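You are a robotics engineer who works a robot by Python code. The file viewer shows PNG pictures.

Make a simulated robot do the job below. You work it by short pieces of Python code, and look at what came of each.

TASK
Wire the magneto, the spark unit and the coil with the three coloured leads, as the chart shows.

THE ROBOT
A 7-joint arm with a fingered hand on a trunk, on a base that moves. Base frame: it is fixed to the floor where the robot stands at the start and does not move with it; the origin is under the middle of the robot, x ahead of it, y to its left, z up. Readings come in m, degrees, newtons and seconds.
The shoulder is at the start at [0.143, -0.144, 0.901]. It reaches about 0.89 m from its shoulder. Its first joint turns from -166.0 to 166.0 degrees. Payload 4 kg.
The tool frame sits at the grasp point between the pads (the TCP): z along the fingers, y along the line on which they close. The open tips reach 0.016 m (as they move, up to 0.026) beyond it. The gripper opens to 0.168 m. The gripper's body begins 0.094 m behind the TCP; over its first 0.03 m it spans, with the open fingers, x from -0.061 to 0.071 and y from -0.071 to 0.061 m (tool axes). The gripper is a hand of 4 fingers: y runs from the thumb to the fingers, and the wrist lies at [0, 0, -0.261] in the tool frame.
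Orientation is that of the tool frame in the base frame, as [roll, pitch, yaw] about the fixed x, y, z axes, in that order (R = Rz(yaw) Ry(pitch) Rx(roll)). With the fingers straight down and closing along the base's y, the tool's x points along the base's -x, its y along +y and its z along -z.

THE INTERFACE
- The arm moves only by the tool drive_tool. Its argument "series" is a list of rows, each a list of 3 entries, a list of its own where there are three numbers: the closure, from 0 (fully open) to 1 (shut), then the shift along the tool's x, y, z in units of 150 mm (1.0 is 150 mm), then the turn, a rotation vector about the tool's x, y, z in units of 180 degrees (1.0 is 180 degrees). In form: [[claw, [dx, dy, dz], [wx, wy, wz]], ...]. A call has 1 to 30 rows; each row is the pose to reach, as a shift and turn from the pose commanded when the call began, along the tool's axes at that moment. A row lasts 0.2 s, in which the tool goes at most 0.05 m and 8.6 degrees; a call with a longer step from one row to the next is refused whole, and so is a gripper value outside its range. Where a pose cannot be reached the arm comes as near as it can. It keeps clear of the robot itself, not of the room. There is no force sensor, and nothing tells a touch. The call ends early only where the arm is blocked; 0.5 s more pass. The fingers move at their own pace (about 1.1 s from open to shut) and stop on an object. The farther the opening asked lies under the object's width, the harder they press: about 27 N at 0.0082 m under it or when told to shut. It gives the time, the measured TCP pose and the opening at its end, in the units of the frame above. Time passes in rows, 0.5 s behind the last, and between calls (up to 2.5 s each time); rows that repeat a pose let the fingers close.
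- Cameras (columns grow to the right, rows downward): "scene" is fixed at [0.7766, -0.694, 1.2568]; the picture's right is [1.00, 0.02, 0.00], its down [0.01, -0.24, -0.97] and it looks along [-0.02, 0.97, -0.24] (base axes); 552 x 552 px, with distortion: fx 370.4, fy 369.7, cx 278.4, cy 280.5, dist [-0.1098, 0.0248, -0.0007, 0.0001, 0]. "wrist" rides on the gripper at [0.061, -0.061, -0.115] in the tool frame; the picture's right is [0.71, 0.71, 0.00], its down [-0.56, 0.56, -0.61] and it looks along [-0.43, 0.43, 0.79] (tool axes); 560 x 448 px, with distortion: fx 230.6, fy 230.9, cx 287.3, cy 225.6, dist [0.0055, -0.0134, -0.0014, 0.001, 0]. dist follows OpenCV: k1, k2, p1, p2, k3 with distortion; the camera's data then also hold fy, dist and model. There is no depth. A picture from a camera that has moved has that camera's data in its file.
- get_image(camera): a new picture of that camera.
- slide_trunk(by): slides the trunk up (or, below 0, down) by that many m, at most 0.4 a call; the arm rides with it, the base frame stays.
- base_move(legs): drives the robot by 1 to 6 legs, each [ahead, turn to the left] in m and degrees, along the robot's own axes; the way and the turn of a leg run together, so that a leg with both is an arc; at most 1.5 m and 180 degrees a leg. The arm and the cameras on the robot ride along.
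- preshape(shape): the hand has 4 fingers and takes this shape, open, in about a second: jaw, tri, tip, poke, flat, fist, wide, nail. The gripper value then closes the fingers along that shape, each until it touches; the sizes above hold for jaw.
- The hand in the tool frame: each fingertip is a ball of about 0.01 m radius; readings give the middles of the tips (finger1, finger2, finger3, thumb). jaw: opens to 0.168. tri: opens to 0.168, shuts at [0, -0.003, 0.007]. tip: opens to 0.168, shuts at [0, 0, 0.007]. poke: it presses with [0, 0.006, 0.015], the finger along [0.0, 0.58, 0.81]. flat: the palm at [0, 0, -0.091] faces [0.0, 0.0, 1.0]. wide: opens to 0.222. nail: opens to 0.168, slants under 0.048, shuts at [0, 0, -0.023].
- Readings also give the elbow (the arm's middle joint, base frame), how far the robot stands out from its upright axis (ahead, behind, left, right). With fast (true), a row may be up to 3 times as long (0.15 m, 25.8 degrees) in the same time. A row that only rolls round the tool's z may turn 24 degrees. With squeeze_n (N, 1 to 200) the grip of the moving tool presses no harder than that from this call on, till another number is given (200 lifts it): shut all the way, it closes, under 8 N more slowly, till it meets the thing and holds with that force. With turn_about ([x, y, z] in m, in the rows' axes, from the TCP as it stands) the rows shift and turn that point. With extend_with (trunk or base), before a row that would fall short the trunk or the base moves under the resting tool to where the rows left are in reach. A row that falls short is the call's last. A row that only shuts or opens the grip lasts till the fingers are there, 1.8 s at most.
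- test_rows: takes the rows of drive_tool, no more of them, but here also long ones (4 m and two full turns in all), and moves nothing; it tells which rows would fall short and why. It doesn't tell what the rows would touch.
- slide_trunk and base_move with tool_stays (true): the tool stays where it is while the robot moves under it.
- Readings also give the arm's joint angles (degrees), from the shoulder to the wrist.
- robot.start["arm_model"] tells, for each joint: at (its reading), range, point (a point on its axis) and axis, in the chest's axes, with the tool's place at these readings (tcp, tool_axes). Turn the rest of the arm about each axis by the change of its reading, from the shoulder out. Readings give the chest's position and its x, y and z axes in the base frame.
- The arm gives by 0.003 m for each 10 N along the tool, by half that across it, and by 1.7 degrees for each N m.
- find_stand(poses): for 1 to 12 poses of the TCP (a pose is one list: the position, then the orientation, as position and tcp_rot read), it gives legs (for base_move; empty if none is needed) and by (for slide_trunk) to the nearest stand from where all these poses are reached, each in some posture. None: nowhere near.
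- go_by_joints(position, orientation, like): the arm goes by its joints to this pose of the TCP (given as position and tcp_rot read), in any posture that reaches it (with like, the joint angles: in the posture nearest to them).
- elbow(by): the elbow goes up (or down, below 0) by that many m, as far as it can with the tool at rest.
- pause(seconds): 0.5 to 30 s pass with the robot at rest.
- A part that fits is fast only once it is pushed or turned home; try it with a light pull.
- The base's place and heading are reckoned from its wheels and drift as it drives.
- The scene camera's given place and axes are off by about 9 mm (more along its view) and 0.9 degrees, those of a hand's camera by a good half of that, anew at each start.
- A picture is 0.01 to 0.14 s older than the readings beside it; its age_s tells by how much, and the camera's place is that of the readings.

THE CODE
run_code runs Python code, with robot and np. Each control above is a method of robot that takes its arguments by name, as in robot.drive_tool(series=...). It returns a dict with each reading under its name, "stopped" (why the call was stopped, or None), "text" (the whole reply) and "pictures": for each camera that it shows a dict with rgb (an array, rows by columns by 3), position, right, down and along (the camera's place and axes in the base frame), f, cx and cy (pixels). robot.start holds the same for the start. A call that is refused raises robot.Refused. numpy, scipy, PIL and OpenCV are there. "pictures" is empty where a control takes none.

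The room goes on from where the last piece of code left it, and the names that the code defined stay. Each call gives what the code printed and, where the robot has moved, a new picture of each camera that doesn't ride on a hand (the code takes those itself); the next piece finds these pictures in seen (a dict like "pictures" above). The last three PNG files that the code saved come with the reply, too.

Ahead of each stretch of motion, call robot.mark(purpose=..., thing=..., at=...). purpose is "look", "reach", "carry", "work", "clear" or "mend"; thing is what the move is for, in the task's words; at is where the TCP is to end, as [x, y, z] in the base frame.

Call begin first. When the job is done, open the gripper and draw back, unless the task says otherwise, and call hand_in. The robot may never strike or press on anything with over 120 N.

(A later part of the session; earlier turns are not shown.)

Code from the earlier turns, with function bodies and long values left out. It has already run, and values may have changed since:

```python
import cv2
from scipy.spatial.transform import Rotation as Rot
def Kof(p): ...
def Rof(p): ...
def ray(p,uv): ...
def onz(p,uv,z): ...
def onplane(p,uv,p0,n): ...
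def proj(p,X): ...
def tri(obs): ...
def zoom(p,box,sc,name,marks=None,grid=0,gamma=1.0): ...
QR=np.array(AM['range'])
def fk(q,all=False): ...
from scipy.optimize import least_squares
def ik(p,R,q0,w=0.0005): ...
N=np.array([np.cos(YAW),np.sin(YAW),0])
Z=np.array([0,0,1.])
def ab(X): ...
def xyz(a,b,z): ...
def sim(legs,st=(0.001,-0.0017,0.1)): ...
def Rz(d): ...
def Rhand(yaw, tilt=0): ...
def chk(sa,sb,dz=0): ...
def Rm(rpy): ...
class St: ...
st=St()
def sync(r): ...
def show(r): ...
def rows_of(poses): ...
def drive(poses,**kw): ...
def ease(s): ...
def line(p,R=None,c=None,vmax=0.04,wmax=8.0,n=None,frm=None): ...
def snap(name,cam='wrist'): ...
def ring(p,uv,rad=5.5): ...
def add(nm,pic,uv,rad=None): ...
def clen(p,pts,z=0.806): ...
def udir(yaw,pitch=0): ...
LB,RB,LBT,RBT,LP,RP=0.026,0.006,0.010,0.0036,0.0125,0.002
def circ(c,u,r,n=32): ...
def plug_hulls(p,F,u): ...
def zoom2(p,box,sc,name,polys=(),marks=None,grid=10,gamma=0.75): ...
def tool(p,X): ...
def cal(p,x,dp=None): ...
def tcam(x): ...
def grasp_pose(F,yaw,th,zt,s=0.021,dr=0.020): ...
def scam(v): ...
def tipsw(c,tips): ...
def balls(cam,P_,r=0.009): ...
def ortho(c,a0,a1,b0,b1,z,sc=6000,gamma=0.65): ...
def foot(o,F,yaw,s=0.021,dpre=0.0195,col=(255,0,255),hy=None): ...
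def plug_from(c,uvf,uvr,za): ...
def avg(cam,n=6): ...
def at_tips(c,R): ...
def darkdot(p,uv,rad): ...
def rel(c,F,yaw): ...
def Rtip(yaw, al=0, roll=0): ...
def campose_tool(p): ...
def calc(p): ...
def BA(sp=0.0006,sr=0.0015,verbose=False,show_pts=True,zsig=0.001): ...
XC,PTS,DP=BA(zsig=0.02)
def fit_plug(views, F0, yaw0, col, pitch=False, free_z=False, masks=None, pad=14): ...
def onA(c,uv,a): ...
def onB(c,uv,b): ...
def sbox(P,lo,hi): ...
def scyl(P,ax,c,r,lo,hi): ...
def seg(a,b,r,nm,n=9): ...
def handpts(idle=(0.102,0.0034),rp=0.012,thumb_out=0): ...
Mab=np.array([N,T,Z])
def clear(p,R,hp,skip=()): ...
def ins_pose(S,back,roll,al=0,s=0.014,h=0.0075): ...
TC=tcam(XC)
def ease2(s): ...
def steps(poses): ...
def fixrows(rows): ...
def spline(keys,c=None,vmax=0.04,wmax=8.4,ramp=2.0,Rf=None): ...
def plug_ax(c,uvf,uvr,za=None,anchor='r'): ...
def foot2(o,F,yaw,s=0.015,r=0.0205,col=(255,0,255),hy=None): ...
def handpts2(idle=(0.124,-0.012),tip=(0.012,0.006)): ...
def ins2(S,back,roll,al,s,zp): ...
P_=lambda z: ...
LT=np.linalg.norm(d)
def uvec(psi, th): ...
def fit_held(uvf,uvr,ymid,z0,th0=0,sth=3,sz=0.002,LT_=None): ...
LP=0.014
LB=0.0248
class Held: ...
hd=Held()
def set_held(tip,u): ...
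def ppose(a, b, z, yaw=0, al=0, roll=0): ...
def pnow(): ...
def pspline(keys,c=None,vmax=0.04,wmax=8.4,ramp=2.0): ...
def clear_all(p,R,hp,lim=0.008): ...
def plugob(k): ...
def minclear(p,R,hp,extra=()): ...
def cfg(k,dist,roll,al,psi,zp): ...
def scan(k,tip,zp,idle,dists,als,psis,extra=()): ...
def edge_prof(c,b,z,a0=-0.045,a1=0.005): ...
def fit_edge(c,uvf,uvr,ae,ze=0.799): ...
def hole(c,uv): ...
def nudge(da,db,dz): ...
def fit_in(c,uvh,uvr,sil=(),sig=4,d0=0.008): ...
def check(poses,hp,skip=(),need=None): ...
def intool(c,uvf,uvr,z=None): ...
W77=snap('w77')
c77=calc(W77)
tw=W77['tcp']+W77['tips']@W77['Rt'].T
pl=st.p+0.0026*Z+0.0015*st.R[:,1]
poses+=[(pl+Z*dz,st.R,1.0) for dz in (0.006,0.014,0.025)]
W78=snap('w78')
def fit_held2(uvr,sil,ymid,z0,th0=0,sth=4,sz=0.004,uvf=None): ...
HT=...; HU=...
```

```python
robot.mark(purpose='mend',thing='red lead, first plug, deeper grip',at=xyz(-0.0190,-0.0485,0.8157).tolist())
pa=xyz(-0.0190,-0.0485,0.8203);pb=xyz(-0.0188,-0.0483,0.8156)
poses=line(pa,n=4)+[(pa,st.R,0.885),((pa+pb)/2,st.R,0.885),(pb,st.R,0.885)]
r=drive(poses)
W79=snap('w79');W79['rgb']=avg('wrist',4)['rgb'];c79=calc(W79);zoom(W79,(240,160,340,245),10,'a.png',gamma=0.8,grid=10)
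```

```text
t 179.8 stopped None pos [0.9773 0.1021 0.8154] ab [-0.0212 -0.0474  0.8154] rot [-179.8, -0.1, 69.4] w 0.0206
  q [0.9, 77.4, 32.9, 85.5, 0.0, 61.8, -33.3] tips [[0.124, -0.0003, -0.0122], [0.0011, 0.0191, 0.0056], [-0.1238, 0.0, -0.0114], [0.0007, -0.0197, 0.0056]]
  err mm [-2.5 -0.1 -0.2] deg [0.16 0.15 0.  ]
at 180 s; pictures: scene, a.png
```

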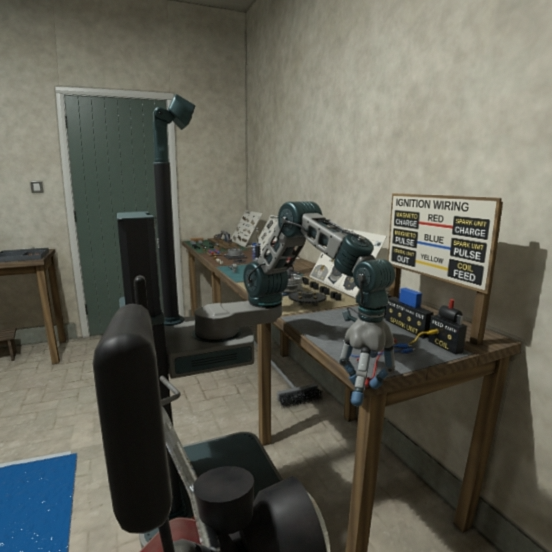

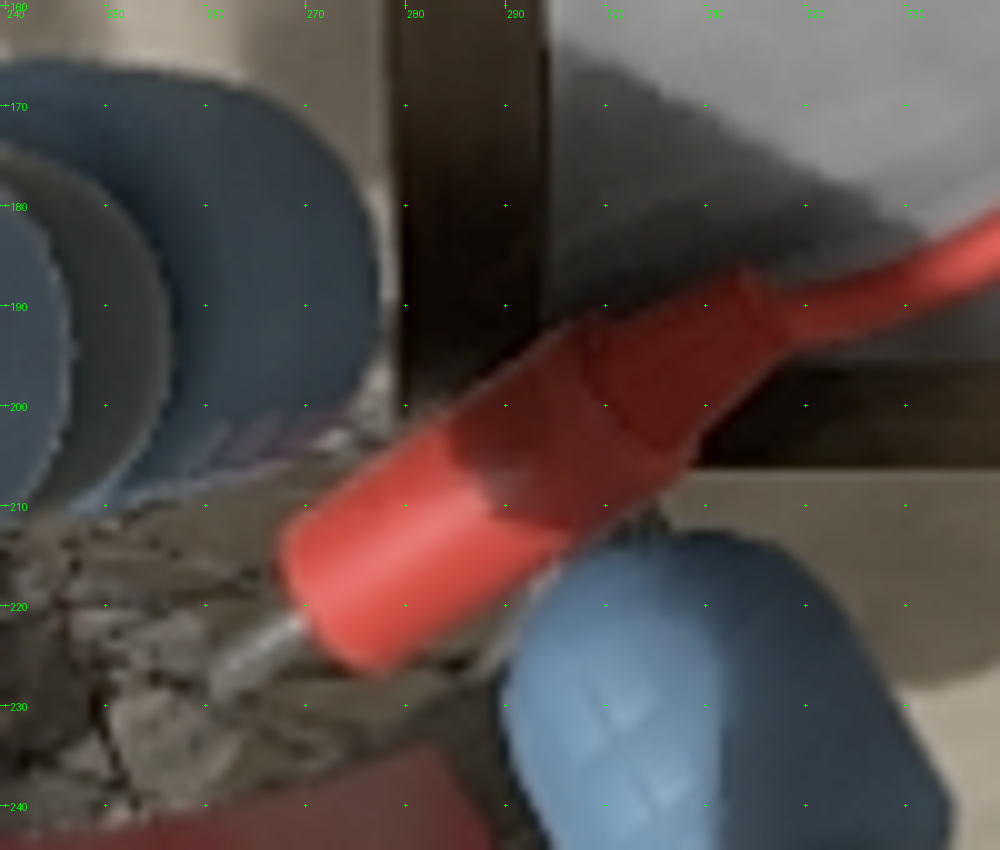

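```python
f,r_=intool(c79,(260,229.8),(316.2,189))
tt=fit_held2((316.2,189),[(267.3,215),(270,221.5),(277,227),(290,218),(309,205),(298,191.3),(280,203.5)],0.001,0.0086,sz=0.001,uvf=(260,229.8))
pl=st.p+0.0016*st.R[:,0]
robot.mark(purpose='carry',thing='red lead, first plug',at=(pl+0.025*Z).tolist())
poses=[(pl,st.R,st.c),(pl,st.R,1.0),(pl,st.R,1.0)]
poses+=[(pl+Z*dz,st.R,1.0) for dz in (0.006,0.014,0.025)]
r=drive(poses,squeeze_n=10)
W80=snap('w80');W80['rgb']=avg('wrist',4)['rgb'];zoom(W80,(240,165,340,250),10,'a.png',gamma=0.8,grid=10)
```

```text
tip [-23.3  -0.1   8.9] boot [23.7  3.1  9. ] len 47.1 heading -139.0 s 9.3 [-0.0382 -0.0636  0.807 ]
tip [-24.8   0.5  11.2] yaw -2.2 pitch -4.5 at pinch [0.  1.4 9.2] s 10.9 res [-0.6  0.6  0.   0.6  0.2  2.4 -0.2  2.2  0.4  0.9  0.6 -1.1 -0.7 -0.7] sd [0.4 0.4 0.6 0.9 1.3]
t 182.1 stopped None pos [0.9786 0.1051 0.8415] ab [-0.0187 -0.0452  0.8415] rot [-179.9, -0.1, 69.4] w 0.0078
  q [1.5, 76.4, 30.3, 84.4, 0.0, 65.5, -32.9] tips [[0.0997, -0.0003, 0.0039], [-0.0006, 0.013, 0.0059], [-0.1049, 0.0003, 0.0016], [0.0001, -0.0122, 0.0058]]
  err mm [-1.8  1.4  0.9] deg [0.13 0.06 0.  ]
at 182 s; pictures: scene, a.png
```

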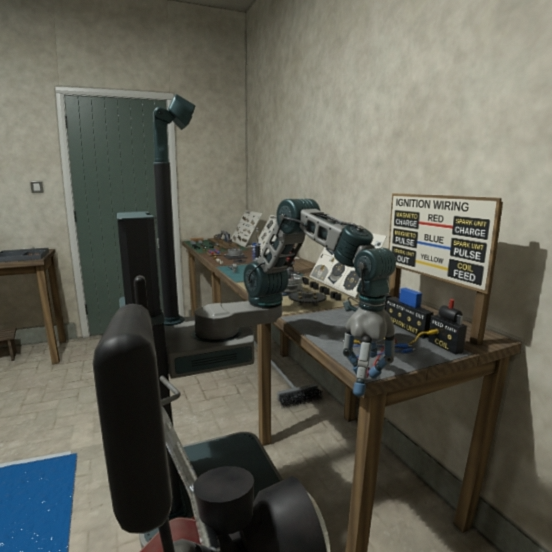

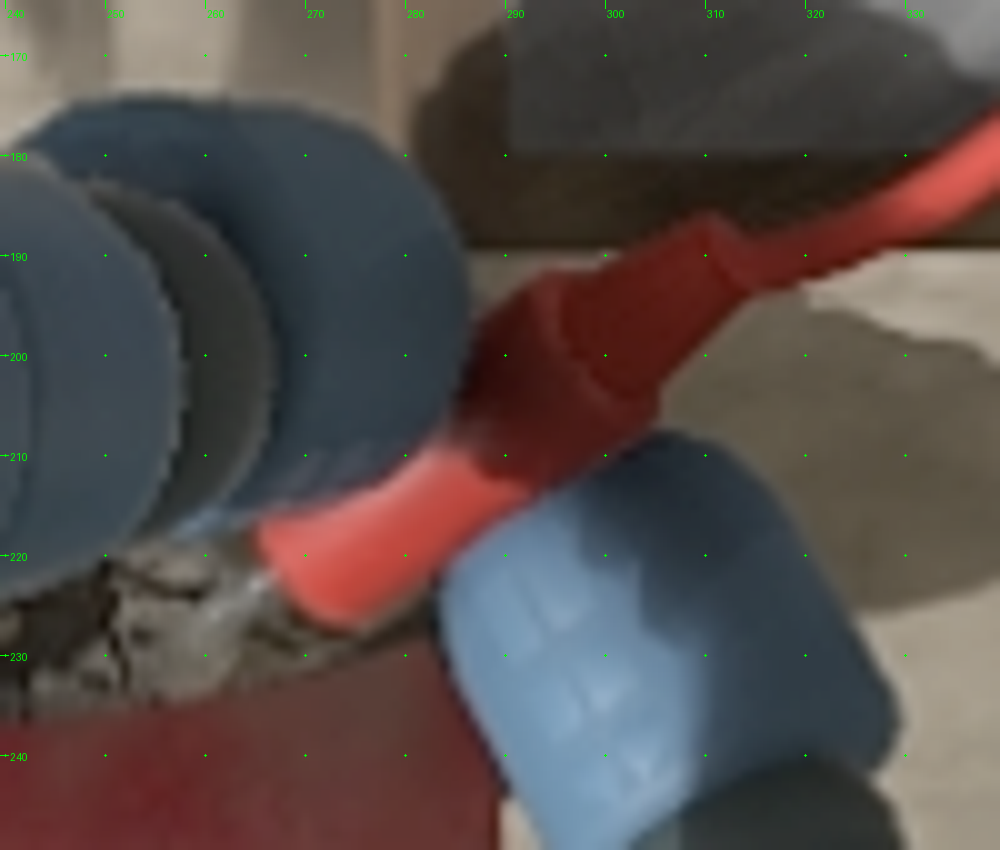

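```python
HT,HU=fit_held2((312.3,189),[(265.2,218),(268.3,223.5),(274,227),(281,223.2),(305.6,204.5),(294,191.5),(288,196)],0.0003,0.0095,th0=-4)
zoom2(W80,(240,165,340,250),10,'a.png',polys=plug_hulls(TC,HT-LP*HU,HU))
set_held(HT,HU);k0=pnow();print(np.round(k0,4),hd.L)
HPt=handpts2(idle=(0.098,0.005),tip=(0.0127,0.006))
S=ab(PTS['s3']);print(S)
for ro in (22,26,30,34,38,42):
    print(ro,[clear_all(*ppose(S[0]+dep-hd.L,S[1],S[2],0,0,ro),HPt,0.006) for dep in (-0.005,0.0,0.015)])
```

```text
tip [-26.6  -0.7  11.8] yaw -2.9 pitch -4.1 at pinch [0.  0.7 9.8] s 12.7 res [ 0.6  1.3  0.4 -0.1  0.2  0.3  0.6  0.8  1.   0.7  0.1 -0. ] sd [0.5 0.7 0.9 1.4 2.3]
[  -0.0172   -0.0476    0.8308 -137.9498   -4.1051    0.    ] 0.02670187187475685
[0.3201 0.1821 0.8448]
22 [{'spark/idleF': 3.4, 'box/idleF': -4.8}, {'box/idleF': -2.5}, {'spark/pinch1': 0.4, 'spark/pinch2': 0.7, 'box/idleF': 4.4}]
26 [{'spark/idleF': 2.7, 'box/idleF': -0.7}, {'box/idleF': 1.8}, {'spark/pinch1': 0.4, 'spark/pinch2': 0.7}]
30 [{'spark/idleF': 1.9, 'box/idleF': 2.5}, {'box/idleF': 5.3}, {'spark/pinch1': 0.4, 'spark/pinch2': 0.7}]
34 [{'spark/idleF': 1.1, 'box/idleF': 5.0}, {'spark/idleF': 5.6}, {'spark/pinch1': 0.4, 'spark/pinch2': 0.7}]
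38 [{'spark/idleF': 0.5}, {'spark/idleF': 4.4}, {'coil/pinch1': 4.9, 'spark/pinch1': 0.4, 'spark/pinch2': 0.7, 'brk/palm': 5.1}]
42 [{'spark/idleF': -1.1}, {'spark/idleF': 3.0}, {'coil/pinch1': 3.8, 'spark/pinch1': 0.4, 'spark/pinch2': 0.7, 'cyl/palm': 4.8, 'brk/palm': -1.4}]
at 182 s; pictures: a.png
```

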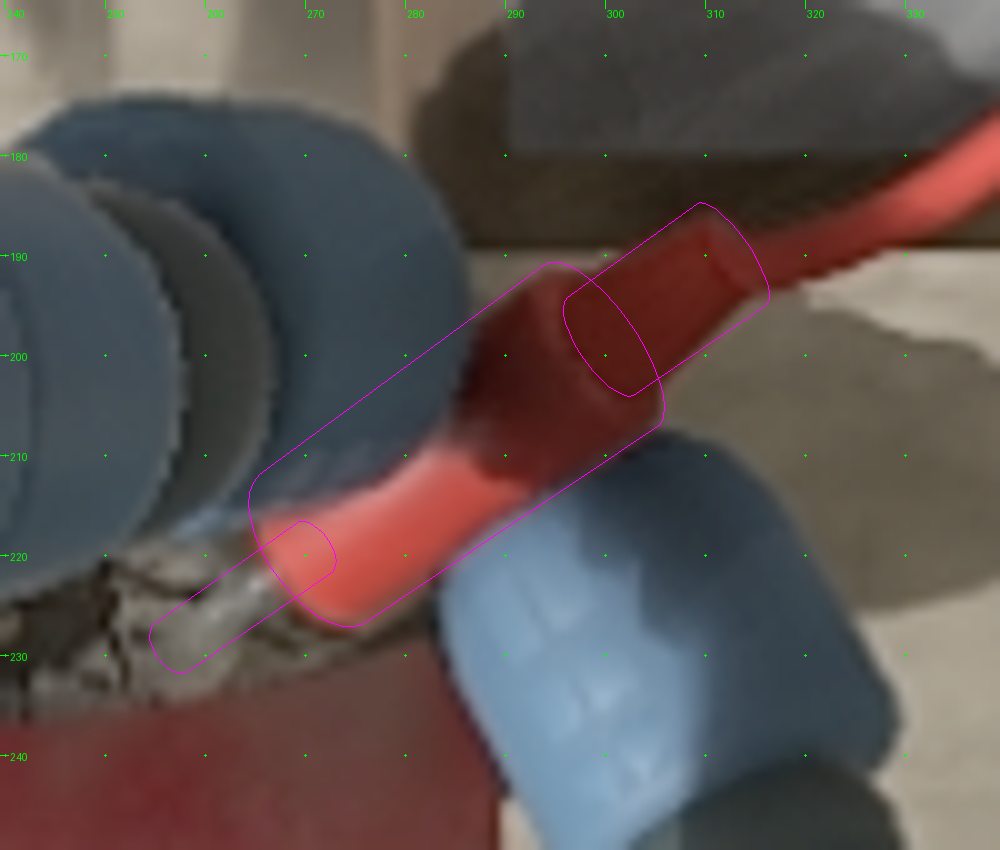

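```python
a_pre=S[0]-hd.L-0.002
path=pspline([(0,*k0),(0.15,0.005,-0.03,0.85,-118,-3,0),(0.45,0.11,0.05,0.885,-55,0,4),(0.68,0.205,0.118,0.903,-8,0,14),(0.8,0.275,0.135,0.900,0,0,22),(0.88,a_pre,0.152,0.880,0,1,28),(0.95,a_pre,0.174,0.855,0,0,31),(1,a_pre,S[1],S[2],0,0,32)],vmax=0.028,wmax=8.4,ramp=3)
steps(path);print(len(path))
for i,(p,R,c) in enumerate(path):
    o=clear_all(p-0.003*N,R,HPt,0.008)
    if o: print(i,np.round(ab(p+R@hd.m),3),o)
check(path,HPt);check(path,handpts2(idle=(0.112,-0.003),tip=(0.0127,0.006)))
t=robot.test_rows(series=fixrows(rows_of(path[:30])));print(t['text'][:600])
```

```text
max step 0.0276 8.2
25
23 [0.291 0.179 0.849] {'spark/idleF': 3.6, 'box/idleF': 5.6}
24 [0.291 0.182 0.845] {'spark/idleF': 1.5, 'box/idleF': 3.8}
clearance (np.float64(0.004200000000000001), 'spark', 'idleF', 24)
clearance (np.float64(0.0088), 'box', 'idleF', 24)
would fall short: row 21, 22, 23, 24, 25 (row 21: joint 6, 7 at its end (1 is at the shoulder); short by 0.017 m and 5.0 degrees; the last pose is in reach with the trunk moved by 0.1 m; with extend_with the robot looks for a place from which the rows are in reach)
fingertips at the last pose, as now bent (base frame): [[1.076, 0.395, 0.841], [1.162, 0.447, 0.854], [1.262, 0.479, 0.86], [1.171, 0.428, 0.841]]
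at 182 s; pictures: scene
```

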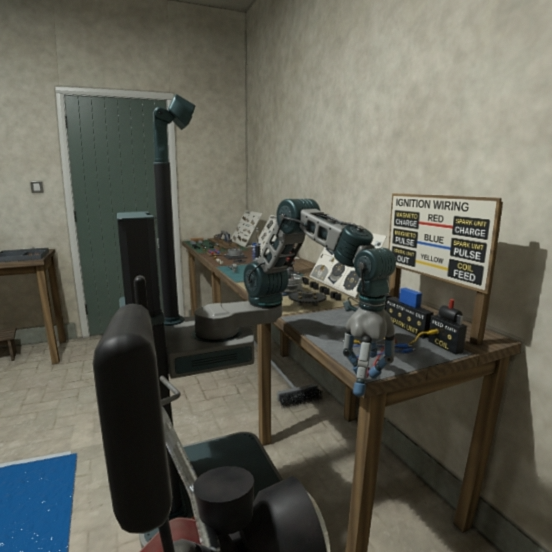

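```python
r=robot.get_image(camera='wrist');print({k:v for k,v in r.items() if k not in('pictures','text')})
print(robot.start['text'][:1500])
```

```text
{'stopped': None, 'taken': ''}
clock: 0.0
position: [0.3822, -0.064, 1.019]
tcp_rot: [179.9, -0.1, 180.0]
width: 0.1678
shape: jaw
fingertips: [[0.0937, 0.0001, 0.0076], [-0.0001, 0.0929, 0.0071], [-0.093, 0.0006, 0.0071], [0.0001, -0.0926, 0.0077]]
joint angles: [60.2, -71.5, -15.7, 105.4, -26.2, 90.0, -52.5]
elbow: [0.1106, -0.1526, 1.2445]
trunk travel left (down, up): [-0.465, 0.125]
robot x, y, heading: [0.001, -0.0017, 0.1]
stands out: [0.487, 0.255, 0.267, 0.267]
chest position: [0.0067, 0.0, 0.982]
chest axes: [[1.0, 0.0, -0.0074], [0.0, 1.0, 0.0], [0.0074, 0.0, 1.0]]
at 182 s; pictures: none, as the robot has not moved
```

```python
L=st.last;print({k:L[k] for k in ('chest position','chest axes','trunk travel left (down, up)','robot x, y, heading','joint angles','elbow')})
CP=np.array(L['chest position']);CA=np.array(L['chest axes']).T
def ikw(p,R,q0,dz=0,j1=None):
    pc=CA.T@(p-CP-dz*Z);Rc=CA.T@R
    def f(q):
        pp,RR=fk(q);return np.r_[(pp-pc)*10,Rot.from_matrix(RR@Rc.T).as_rotvec()*2,(0.02*(q[0]-j1) if j1 is not None else 0),0.00005*(q-q0)]
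    s=least_squares(f,np.clip(q0,QR[:,0]+1.01,QR[:,1]-1.01),bounds=(QR[:,0]+1,QR[:,1]-1));pp,RR=fk(s.x)
    return s.x,np.linalg.norm(pp-pc),np.degrees(Rot.from_matrix(RR@Rc.T).magnitude())
print(ikw(np.array(L['position']),Rm(L['tcp_rot']),np.array(L['joint angles']),0,1.5))
TG={'s3':('s3',32),'m2L':('m2',-48),'m2R':('m2',46),'m3':('m3',24),'s1':('s1',-2),'s4':('s4',2)}
for nm,(k,ro) in TG.items():
    S_=ab(PTS[k]);p,R=ppose(S_[0]-0.02,S_[1],S_[2],0,0,ro)
    for dz in (0,0.08):
        o=[]
        for j1 in (-20,10,40,70):
            q,e,er=ikw(p,R,np.array([j1,35-j1,30,80,0,70,-120.]),dz,j1)
            o.append(str(np.round(q).astype(int).tolist()) if e<0.003 and er<1 and abs(q[0]-j1)<3 else '-')
        print(nm,dz,' '.join(o))
```

```text
{'chest position': [0.5107, 0.3677, 0.981], 'chest axes': [[0.9107, 0.413, -0.0001], [-0.413, 0.9107, 0.0], [0.0001, 0.0, 1.0]], 'trunk travel left (down, up)': [-0.463, 0.127], 'robot x, y, heading': [0.5101, 0.3695, 24.4], 'joint angles': [1.5, 76.4, 30.3, 84.4, 0.0, 65.5, -32.9], 'elbow': [0.8141, 0.3245, 1.1893]}
(array([  1.5   ,  75.2228,  30.7029,  83.9523,   0.8989,  65.581 , -32.5548]), np.float64(8.225315255419512e-09), np.float64(6.629647780766602e-06))
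s3 0 - - - -
s3 0.08 - - - -
m2L 0 [-20, -9, 49, 76, 79, 46, -130] - - -
m2L 0.08 [-20, -9, 56, 81, 67, 42, -114] [10, -49, 68, 59, 83, 52, -126] - -
m2R 0 - [10, 22, 49, 76, -79, 49, -57] [40, -20, 50, 72, -73, 43, -51] -
m2R 0.08 - [10, 21, 55, 82, -66, 45, -74] [40, -20, 57, 77, -63, 38, -66] -
m3 0 [-20, 57, 53, 53, -81, 68, -50] [10, 15, 33, 86, -50, 59, -74] [40, -26, 37, 79, -48, 57, -63] -
m3 0.08 [-20, 54, 48, 76, -45, 58, -88] [10, 14, 39, 93, -37, 48, -88] [40, -28, 43, 86, -37, 46, -76] [70, -64, 63, 49, -50, 57, -53]
s1 0 [-20, 41, 30, 83, 1, 63, -115] [10, 0, 23, 93, 2, 59, -105] [40, -41, 30, 83, 4, 63, -96] [70, -77, 50, 49, 11, 77, -96]
s1 0.08 [-20, 41, 37, 89, 1, 50, -115] [10, 0, 31, 99, 2, 46, -105] [40, -41, 36, 89, 3, 50, -95] [70, -77, 54, 59, 5, 64, -91]
s4 0 [-20, 62, 56, 39, -31, 82, -104] [10, 22, 36, 73, -10, 68, -115] [40, -19, 36, 73, -9, 68, -106] [70, -56, 54, 42, -18, 81, -89]
s4 0.08 [-20, 59, 56, 54, -11, 68, -122] [10, 21, 42, 80, -7, 56, -119] [40, -20, 42, 80, -6, 55, -109] [70, -57, 56, 54, -7, 66, -99]
at 182 s; pictures: none, as the robot has not moved
```

```python
def margin(q): return np.minimum(q-QR[:,0],QR[:,1]-q).min()
S_=ab(PTS['s3'])
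for ro in (29,32):
  for dz in (0.06,0.10,0.12):
    o=[]
    for j1 in (-20,0,20,40,60):
        best=None
        for s5,s7 in ((-60,-60),(40,-160)):
            p,R=ppose(S_[0]-0.012,S_[1],S_[2],0,0,ro)
            q,e,er=ikw(p,R,np.array([j1,45-j1,45,75,s5,65,s7]),dz,j1)
            if e<0.003 and er<1 and abs(q[0]-j1)<3: best=q
        o.append('-' if best is None else str(np.round(best).astype(int).tolist()))
    print(ro,dz,' '.join(o))
for dz in (0.12,):
    for nm,(p,R) in {'corner':(xyz(-0.02,-0.047,0.815),Rtip(-135)),'edge':(xyz(-0.033,0.2,0.81),Rtip(-178)),'mat':(xyz(0.2,0.06,0.82),Rtip(0))}.items():
        print(nm,[ (lambda s:np.round(s[0]).astype(int).tolist() if s[1]<0.003 else '-')(ikw(p,R,np.array([j1,70-j1,30,100,0,50,-30.]),dz,j1)) for j1 in (-20,10,40)])
```

```text
29 0.06 - - - - -
29 0.1 - - - - -
29 0.12 - - - [40, -4, 73, 41, -69, 62, -63] -
32 0.06 - - - - -
32 0.1 - - - - -
32 0.12 - - - - -
corner [[-20, 98, 59, 64, 1, 56, -33], [10, 66, 43, 97, 1, 41, -31], [40, 27, 33, 115, 0, 32, -23]]
edge [[-20, 89, 23, 138, 0, 19, 19], '-', '-']
mat [[-20, 69, 60, 63, 1, 58, -140], [10, 33, 46, 90, 0, 44, -133], [40, -8, 42, 96, 0, 42, -122]]
at 182 s; pictures: none, as the robot has not moved
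```

```python
rng=np.random.default_rng(0)
def solve_all(p,R,dz,j1s=(-10,10,25,40,55)):
    o=[]
    for j1 in j1s:
        best=None
        for s in ([45-j1,50,70,-55,55,-75],[45-j1,70,45,-70,62,-60],[45-j1,40,90,-30,45,-100]):
            q,e,er=ikw(p,R,np.array([j1]+s,float),dz,j1)
            if best is None or e+er*0.003<best[1]+best[2]*0.003: best=(q,e,er)
        q,e,er=best;o.append(str(np.round(q).astype(int).tolist()) if e<0.0015 and er<0.5 and abs(q[0]-j1)<3 else '(%.0f,%.1f)'%(e*1000,er))
    return ' '.join(o)
for ro,al in ((28,0),(31,0),(31,3),(31,6),(31,10)):
    for dz in (0.09,0.12):
        for dist in (0.029,0.012):
            print(ro,al,dz,dist,solve_all(*ppose(S_[0]-dist,S_[1],S_[2],0,al,ro),dz))
```

```text
28 0 0.09 0.029 (9,4.7) (2,1.2) [25, 16, 61, 59, -63, 63, -76] [40, -4, 60, 59, -60, 61, -73] (1,0.6)
28 0 0.09 0.012 (12,5.9) (5,2.6) (2,1.0) (2,0.9) (5,2.3)
28 0 0.12 0.029 (8,4.0) [10, 36, 71, 45, -70, 67, -73] [25, 15, 62, 63, -54, 60, -85] [40, -5, 62, 62, -53, 58, -81] [55, -24, 72, 43, -65, 61, -63]
28 0 0.12 0.012 (10,5.2) (4,1.8) [25, 15, 72, 43, -70, 65, -68] [40, -5, 73, 41, -69, 63, -64] (3,1.6)
31 0 0.09 0.029 (12,6.0) (5,2.6) (2,0.8) [40, -2, 69, 44, -77, 63, -58] (3,1.7)
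31 0 0.09 0.012 (14,7.2) (8,3.9) (5,2.4) (4,2.1) (7,3.3)
31 0 0.12 0.029 (11,5.4) (4,1.8) [25, 18, 72, 45, -74, 64, -66] [40, -3, 69, 51, -66, 60, -70] (2,1.1)
31 0 0.12 0.012 (13,6.6) (6,3.2) (3,1.6) (3,1.4) (5,2.7)
31 3 0.09 0.029 (9,4.8) (2,1.1) [25, 18, 61, 61, -64, 60, -78] [40, -2, 59, 63, -61, 57, -76] [55, -22, 67, 48, -69, 58, -62]
31 3 0.09 0.012 (12,5.9) (5,2.4) (1,0.6) [40, -3, 70, 42, -75, 60, -59] (3,1.5)
31 3 0.12 0.029 (8,4.2) [10, 38, 73, 44, -74, 64, -71] [25, 18, 62, 64, -57, 57, -85] [40, -3, 62, 65, -55, 54, -82] [55, -22, 67, 53, -60, 55, -72]
31 3 0.12 0.012 (10,5.3) (3,1.7) [25, 17, 71, 48, -68, 60, -72] [40, -3, 69, 51, -63, 57, -72] (2,0.9)
31 6 0.09 0.029 (7,3.5) [10, 39, 63, 56, -69, 60, -78] [25, 19, 56, 71, -57, 55, -86] [40, -2, 55, 72, -55, 52, -84] [55, -22, 59, 64, -57, 52, -76]
31 6 0.09 0.012 (9,4.6) (2,0.8) [25, 18, 61, 61, -62, 57, -79] [40, -3, 60, 62, -59, 54, -77] [55, -22, 67, 49, -65, 55, -65]
31 6 0.12 0.029 (6,3.0) [10, 39, 64, 60, -61, 58, -87] [25, 18, 58, 72, -53, 52, -91] [40, -2, 58, 73, -51, 49, -88] [55, -22, 62, 65, -53, 49, -81]
31 6 0.12 0.012 (8,4.0) [10, 38, 74, 42, -74, 61, -70] [25, 17, 63, 63, -57, 54, -85] [40, -3, 62, 64, -54, 51, -82] [55, -23, 68, 53, -58, 52, -73]
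31 10 0.09 0.029 (4,1.9) [10, 40, 56, 70, -59, 54, -90] [25, 20, 51, 79, -52, 49, -93] [40, -1, 51, 81, -50, 45, -90] [55, -21, 53, 75, -51, 45, -84]
31 10 0.09 0.012 (6,2.9) [10, 39, 61, 61, -63, 55, -83] [25, 18, 55, 73, -55, 50, -88] [40, -2, 54, 74, -53, 47, -86] [55, -22, 58, 66, -53, 47, -79]
31 10 0.12 0.029 (3,1.5) [10, 40, 59, 71, -54, 51, -95] [25, 19, 55, 80, -49, 46, -97] [40, -1, 54, 81, -47, 43, -94] [55, -22, 57, 75, -48, 42, -87]
31 10 0.12 0.012 (5,2.4) [10, 38, 63, 63, -58, 53, -89] [25, 18, 58, 73, -51, 47, -93] [40, -2, 57, 74, -49, 44, -90] [55, -23, 61, 67, -50, 44, -83]
at 182 s; pictures: none, as the robot has not moved
```

```python
robot.mark(purpose='carry',thing='red lead, first plug to the spark unit CHARGE socket',at=ppose(a_pre,S[1],S[2],0,2,30)[0].tolist())
r=robot.slide_trunk(by=0.12);show(r);st.last=r;print(r['trunk travel left (down, up)'],r['chest position'])
dz=r['chest position'][2]-CP[2];print(dz,np.array(r['position'])-st.p)
st.p=st.p+0.12*Z;CP=np.array(r['chest position'])
k0=pnow();print(np.round(k0,4))
path=pspline([(0,*k0),(0.15,0.005,-0.03,0.946,-118,-3,0),(0.45,0.11,0.05,0.925,-55,0,4),(0.68,0.205,0.118,0.908,-8,2,14),(0.8,0.275,0.135,0.900,0,4,22),(0.88,a_pre,0.152,0.880,0,4,27),(0.95,a_pre,0.174,0.855,0,3,30),(1,a_pre,S[1],S[2]-0.001,0,2.5,30)],vmax=0.028,wmax=8.4,ramp=3)
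steps(path);print(len(path));check(path,HPt)
ext=path+[(path[-1][0]+d*N,path[-1][1],1.0) for d in (0.008,0.016,0.026)]
t=robot.test_rows(series=fixrows(rows_of(ext)));print(t['text'][:600])
W81=snap('w81');zoom(W81,(240,165,340,250),10,'a.png',gamma=0.8,grid=10)
```

```text
t 184.0 stopped None pos [0.9791 0.1049 0.9606] ab [-0.0184 -0.0456  0.9606] rot [-179.8, -0.1, 69.4] w 0.0082
  q [0.4, 77.7, 31.1, 83.2, 0.0, 65.9, -33.1] tips [[0.1023, 0.0001, 0.0031], [-0.0001, 0.0134, 0.0065], [-0.1016, -0.0005, 0.003], [-0.0004, -0.0136, 0.0061]]
[-0.583, 0.007] [0.5103, 0.3679, 1.1016]
0.12059999999999993 [-0.0013  0.0012  0.12  ]
[  -0.0172   -0.0476    0.9508 -137.9498   -4.1051    0.    ]
max step 0.0274 8.3
25
clearance (np.float64(0.0036), 'spark', 'idleF', 24)
every row is in reach
fingertips at the last pose, as now bent (base frame): [[1.096, 0.406, 0.838], [1.184, 0.46, 0.853], [1.284, 0.487, 0.863], [1.195, 0.439, 0.841]]
at 184 s; pictures: scene, a.png
```

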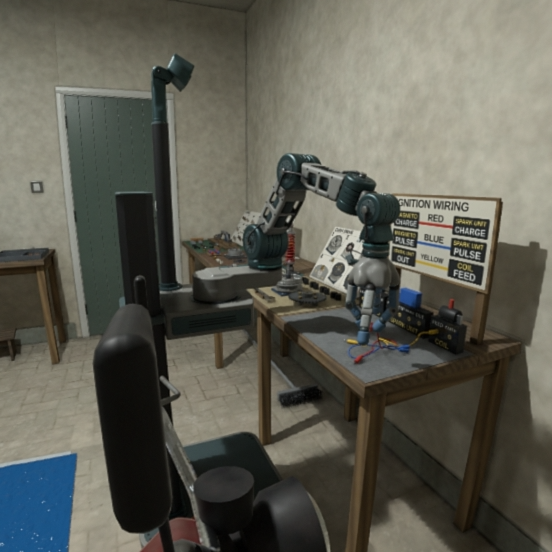

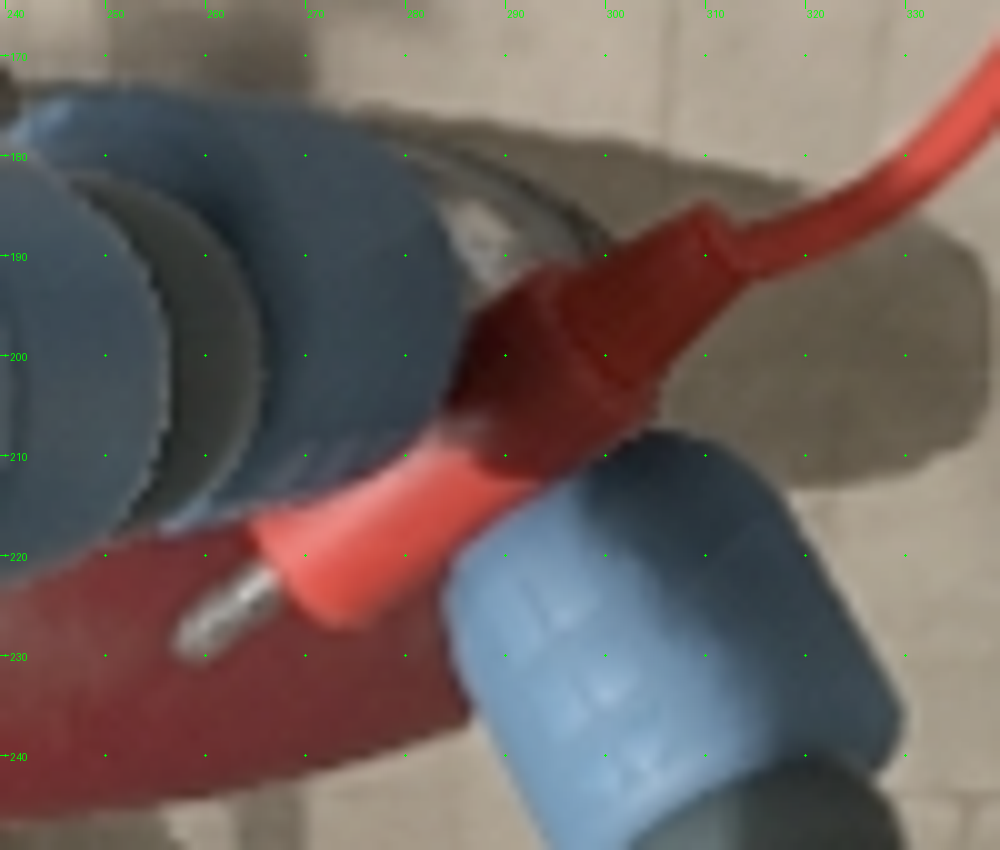

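```python
r=drive(path)
W82=snap('w82');W82['rgb']=avg('wrist',8)['rgb'];c82=calc(W82)
zoom(W82,(0,0,560,448),2,'a.png',gamma=0.7);zoom(W82,(230,170,330,255),10,'b.png',grid=10,gamma=0.6,marks=proj(c82,PTS['s3']))
print('tip now',ab(c82['t']+c82['Rtc']@hd.tip),'socket',ab(PTS['s3']))
```

```text
t 189.6 stopped None pos [1.1642 0.4348 0.8516] ab [0.2865 0.1784 0.8516] rot [150.0, 7.4, -156.8] w 0.0082
  q [14.9, 31.2, 60.9, 65.7, -56.1, 58.6, -89.2] tips [[0.0969, -0.0005, 0.0054], [0.0003, 0.0133, 0.0061], [-0.0969, 0.0007, 0.0044], [0.0, -0.0117, 0.0062]]
  err mm [-4.2  0.1 -0.3] deg [ 0.1  -0.18 -0.45]
tip now [0.3151 0.1828 0.8444] socket [0.3201 0.1821 0.8448]
at 190 s; pictures: scene, a.png, b.png
```

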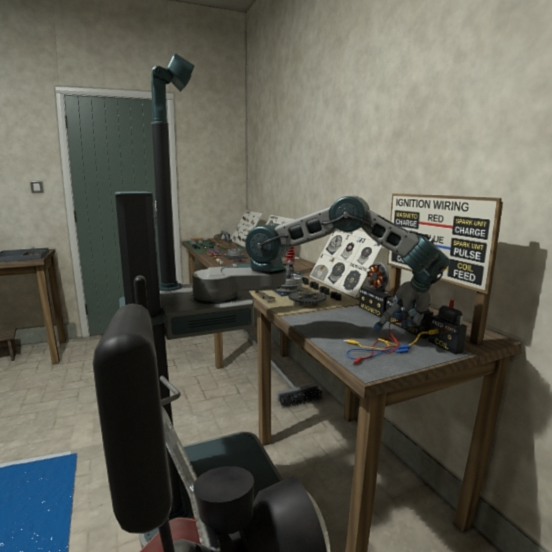

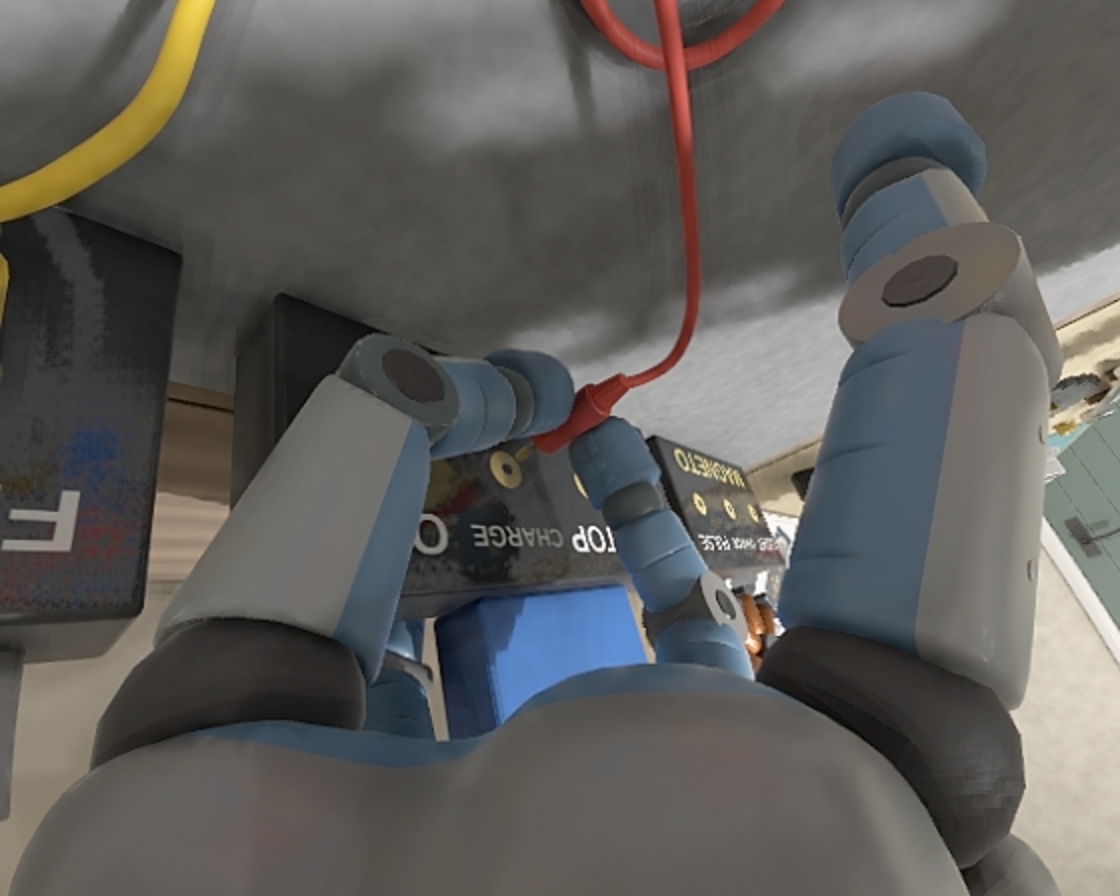

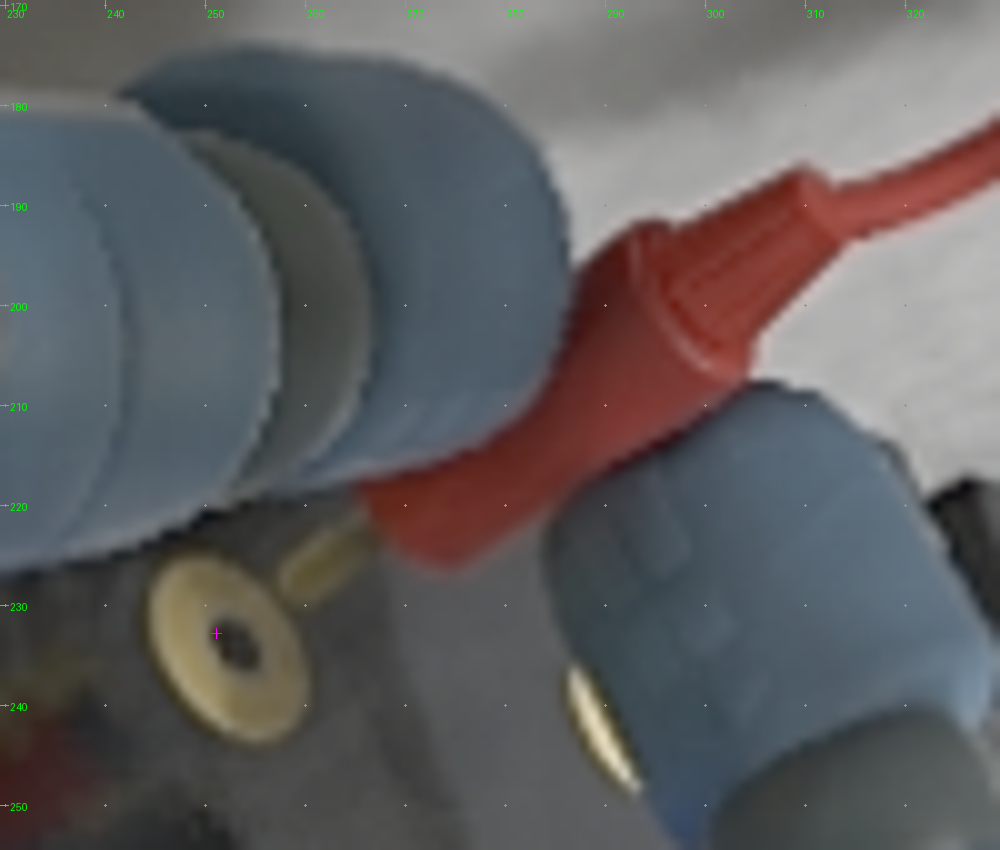

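```python
def hole(c,uv,k=None):
    S_=ab(PTS[k]) if k else (0.3199,0,0.8448)
    d=ray(c,uv);o=c['position'];t=(S_[0]-ab(o)[0])/(d@N)
    Xn=o+d*((PTS[k]-o)@d) if k else onz(c,uv,0.8448)
    return o+t*d,Xn
uvh=ring(W82,(252.6,234.2),11);print(uvh,'ray',np.round(Mab@ray(c82,uvh),3),[ab(x) for x in hole(c82,uvh,'s3')])
for k,uv in (('m3',(349.8,251.5)),('m2',(364.7,254)),('m1',(376.8,256))): print(k,ring(W82,uv,6),proj(c82,PTS[k]))
HT,HU=fit_held2((311.8,189),[(265.3,218.5),(268,223),(274,226.5),(282,222),(304.8,206),(294,191.5),(288.5,195.5)],0.0006,0.0098,th0=-4,uvf=(257.6,229.4))
print('tip',ab(c82['t']+c82['Rtc']@HT),'dir',np.round(Mab@(c82['Rtc']@HU),3))
zoom2(W82,(230,170,330,255),10,'b.png',polys=plug_hulls(TC,HT-LP*HU,HU))
```

```text
[251.4877 234.6755] ray [ 0.633  0.661 -0.403] [array([0.3201, 0.182 , 0.8462]), array([0.3205, 0.1824, 0.846 ])]
m3 [349.4829 251.6289] [[348.5414 251.0573]]
m2 [364.4527 253.9667] [[363.3368 253.8472]]
m1 [380.1031 255.1542] [[375.0887 255.9804]]
tip [-27.3   0.2  13.5] yaw -1.8 pitch -5.3 at pinch [ 0.   1.1 11. ] s 13.4 res [-0.2  1.4  0.  -0.1  0.9  0.9  0.8  1.4  1.4  1.   0.3 -0.3 -0.5 -0.7] sd [0.5 0.5 0.7 0.8 1.3]
tip [0.3159 0.1845 0.8434] dir [ 0.999 -0.001  0.034]
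at 190 s; pictures: b.png
```

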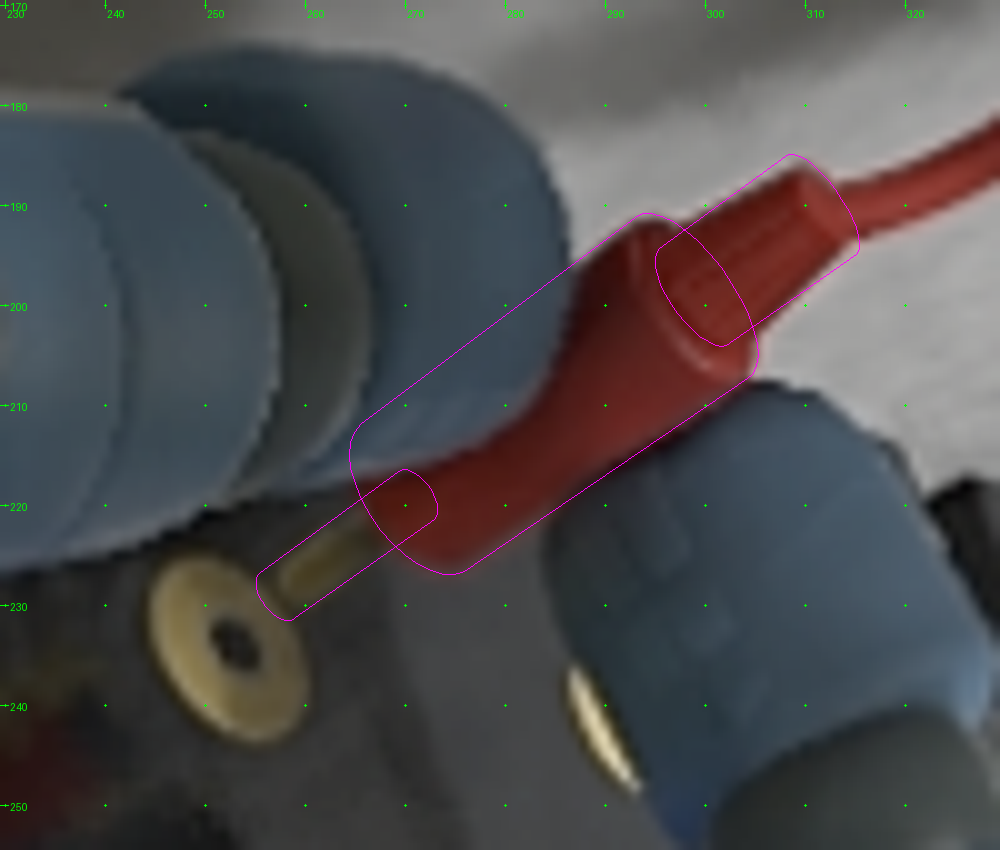

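```python
print([ab(x) for x in hole(c82,(252.8,234.2),'s3')])
robot.mark(purpose='work',thing='red lead, first plug into the spark unit CHARGE socket',at=nudge(0.019,0,0.0014).tolist())
r=drive(line(nudge(0.0042,-0.0004,0.0014),n=2),squeeze_n=16)
W83=snap('w83');W83['rgb']=avg('wrist',8)['rgb'];c83=calc(W83)
zoom(W83,(240,213,275,248),28,'a.png',grid=5,gamma=0.5)
```

```text
[array([0.3201, 0.1834, 0.8456]), array([0.3198, 0.183 , 0.8459])]
t 190.6 stopped None pos [1.1683 0.4364 0.853 ] ab [0.2909 0.1782 0.853 ] rot [150.0, 7.4, -156.8] w 0.0087
  q [16.0, 29.5, 61.5, 64.1, -57.1, 58.8, -87.4] tips [[0.0969, -0.0005, 0.0054], [-0.0003, 0.0121, 0.0059], [-0.0981, -0.0005, 0.0044], [0.0, -0.0117, 0.0062]]
  err mm [-4.1  0.3 -0.3] deg [ 0.1  -0.18 -0.45]
at 191 s; pictures: scene, a.png
```

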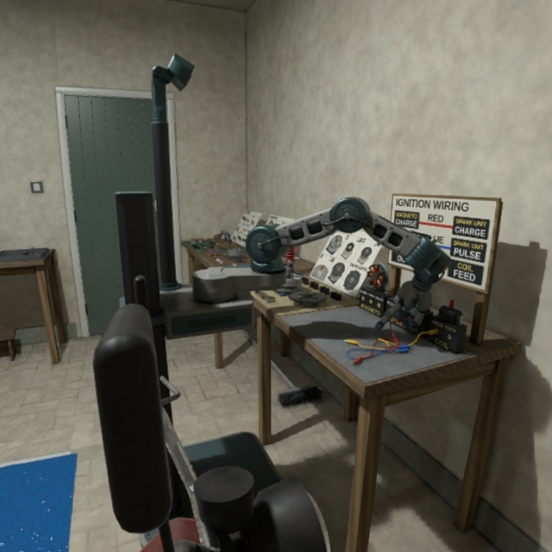

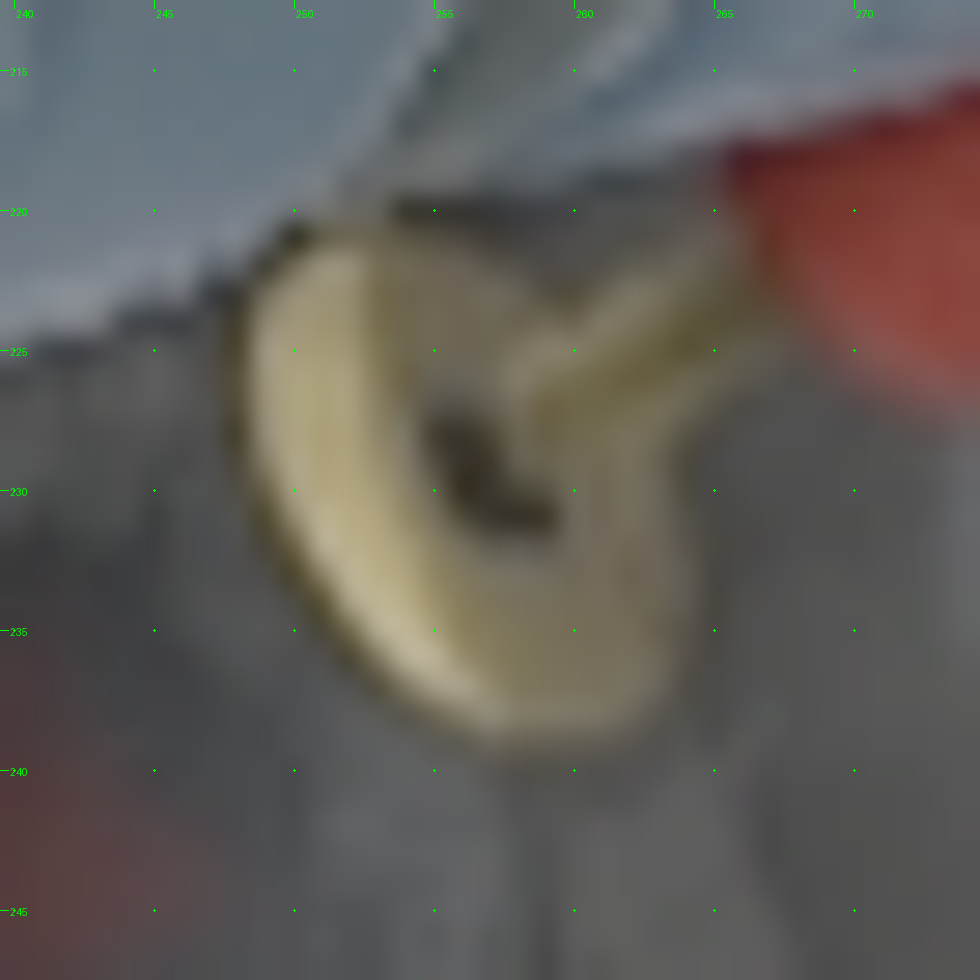

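```python
r=drive(line(nudge(0.009,0,0.0004),n=3))
W84=snap('w84');W84['rgb']=avg('wrist',6)['rgb'];c84=calc(W84)
zoom(W84,(230,170,330,255),10,'b.png',grid=10,gamma=0.6)
```

```text
t 191.8 stopped None pos [1.1764 0.4388 0.853 ] ab [0.2992 0.177  0.853 ] rot [149.9, 6.7, -156.4] w 0.0087
  q [20.3, 23.2, 64.4, 58.4, -61.0, 60.1, -81.2] tips [[0.0969, -0.0005, 0.0054], [-0.0003, 0.0121, 0.0059], [-0.0972, -0.0007, 0.0049], [0.0, -0.0117, 0.0062]]
  err mm [-4.2 -1.  -0.7] deg [-0.09  0.5  -0.03]
at 192 s; pictures: scene, b.png
```

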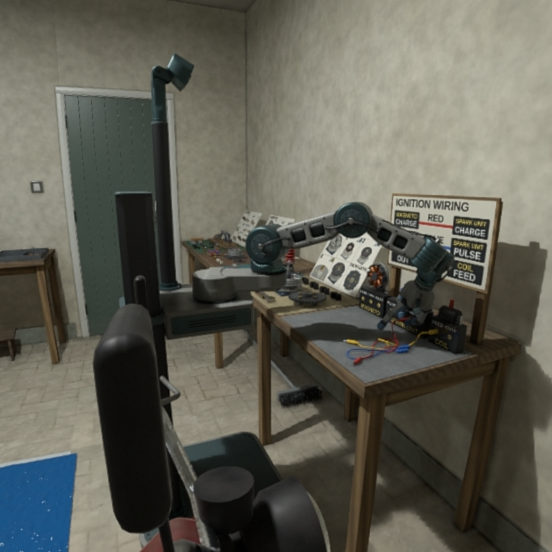

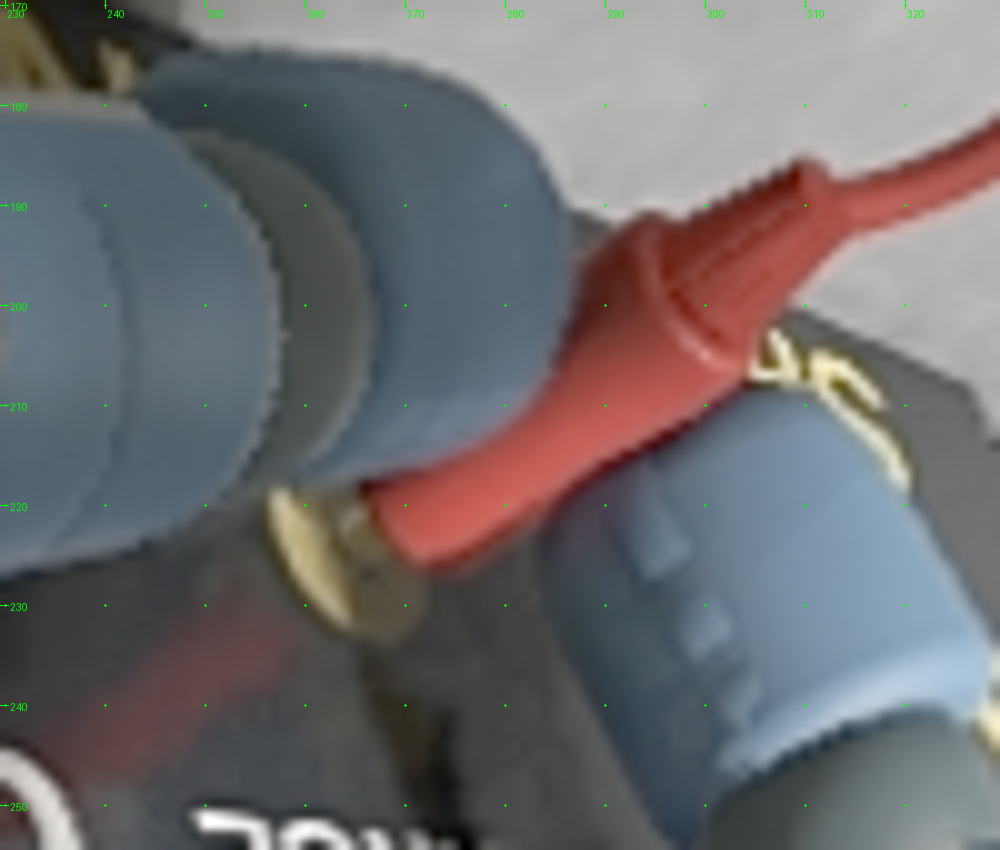

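```python
p3=nudge(0.013,0.0005,0.0004)
r=drive(line(p3,n=4)+[(p3,st.R,1.0)],squeeze_n=18)
W85=snap('w85');W85['rgb']=avg('wrist',6)['rgb'];c85=calc(W85)
zoom(W85,(230,170,330,255),10,'b.png',grid=10,gamma=0.6)
tw=W85['tcp']+W85['tips']@W85['Rt'].T;print('pinch middle',ab((tw[1]+tw[3])/2))
```

```text
t 192.9 stopped None pos [1.1853 0.4422 0.8539] ab [0.3088 0.1764 0.8539] rot [149.9, 6.3, -156.2] w 0.009
  q [26.5, 14.5, 68.3, 50.9, -66.0, 61.0, -73.0] tips [[0.0969, -0.0005, 0.0054], [-0.0003, 0.0121, 0.0059], [-0.0972, -0.0007, 0.0049], [-0.0003, -0.0103, 0.0058]]
  err mm [-7.  -3.4 -0.2] deg [-0.25  0.87  0.17]
pinch middle [0.3096 0.1801 0.8494]
at 193 s; pictures: scene, b.png
```

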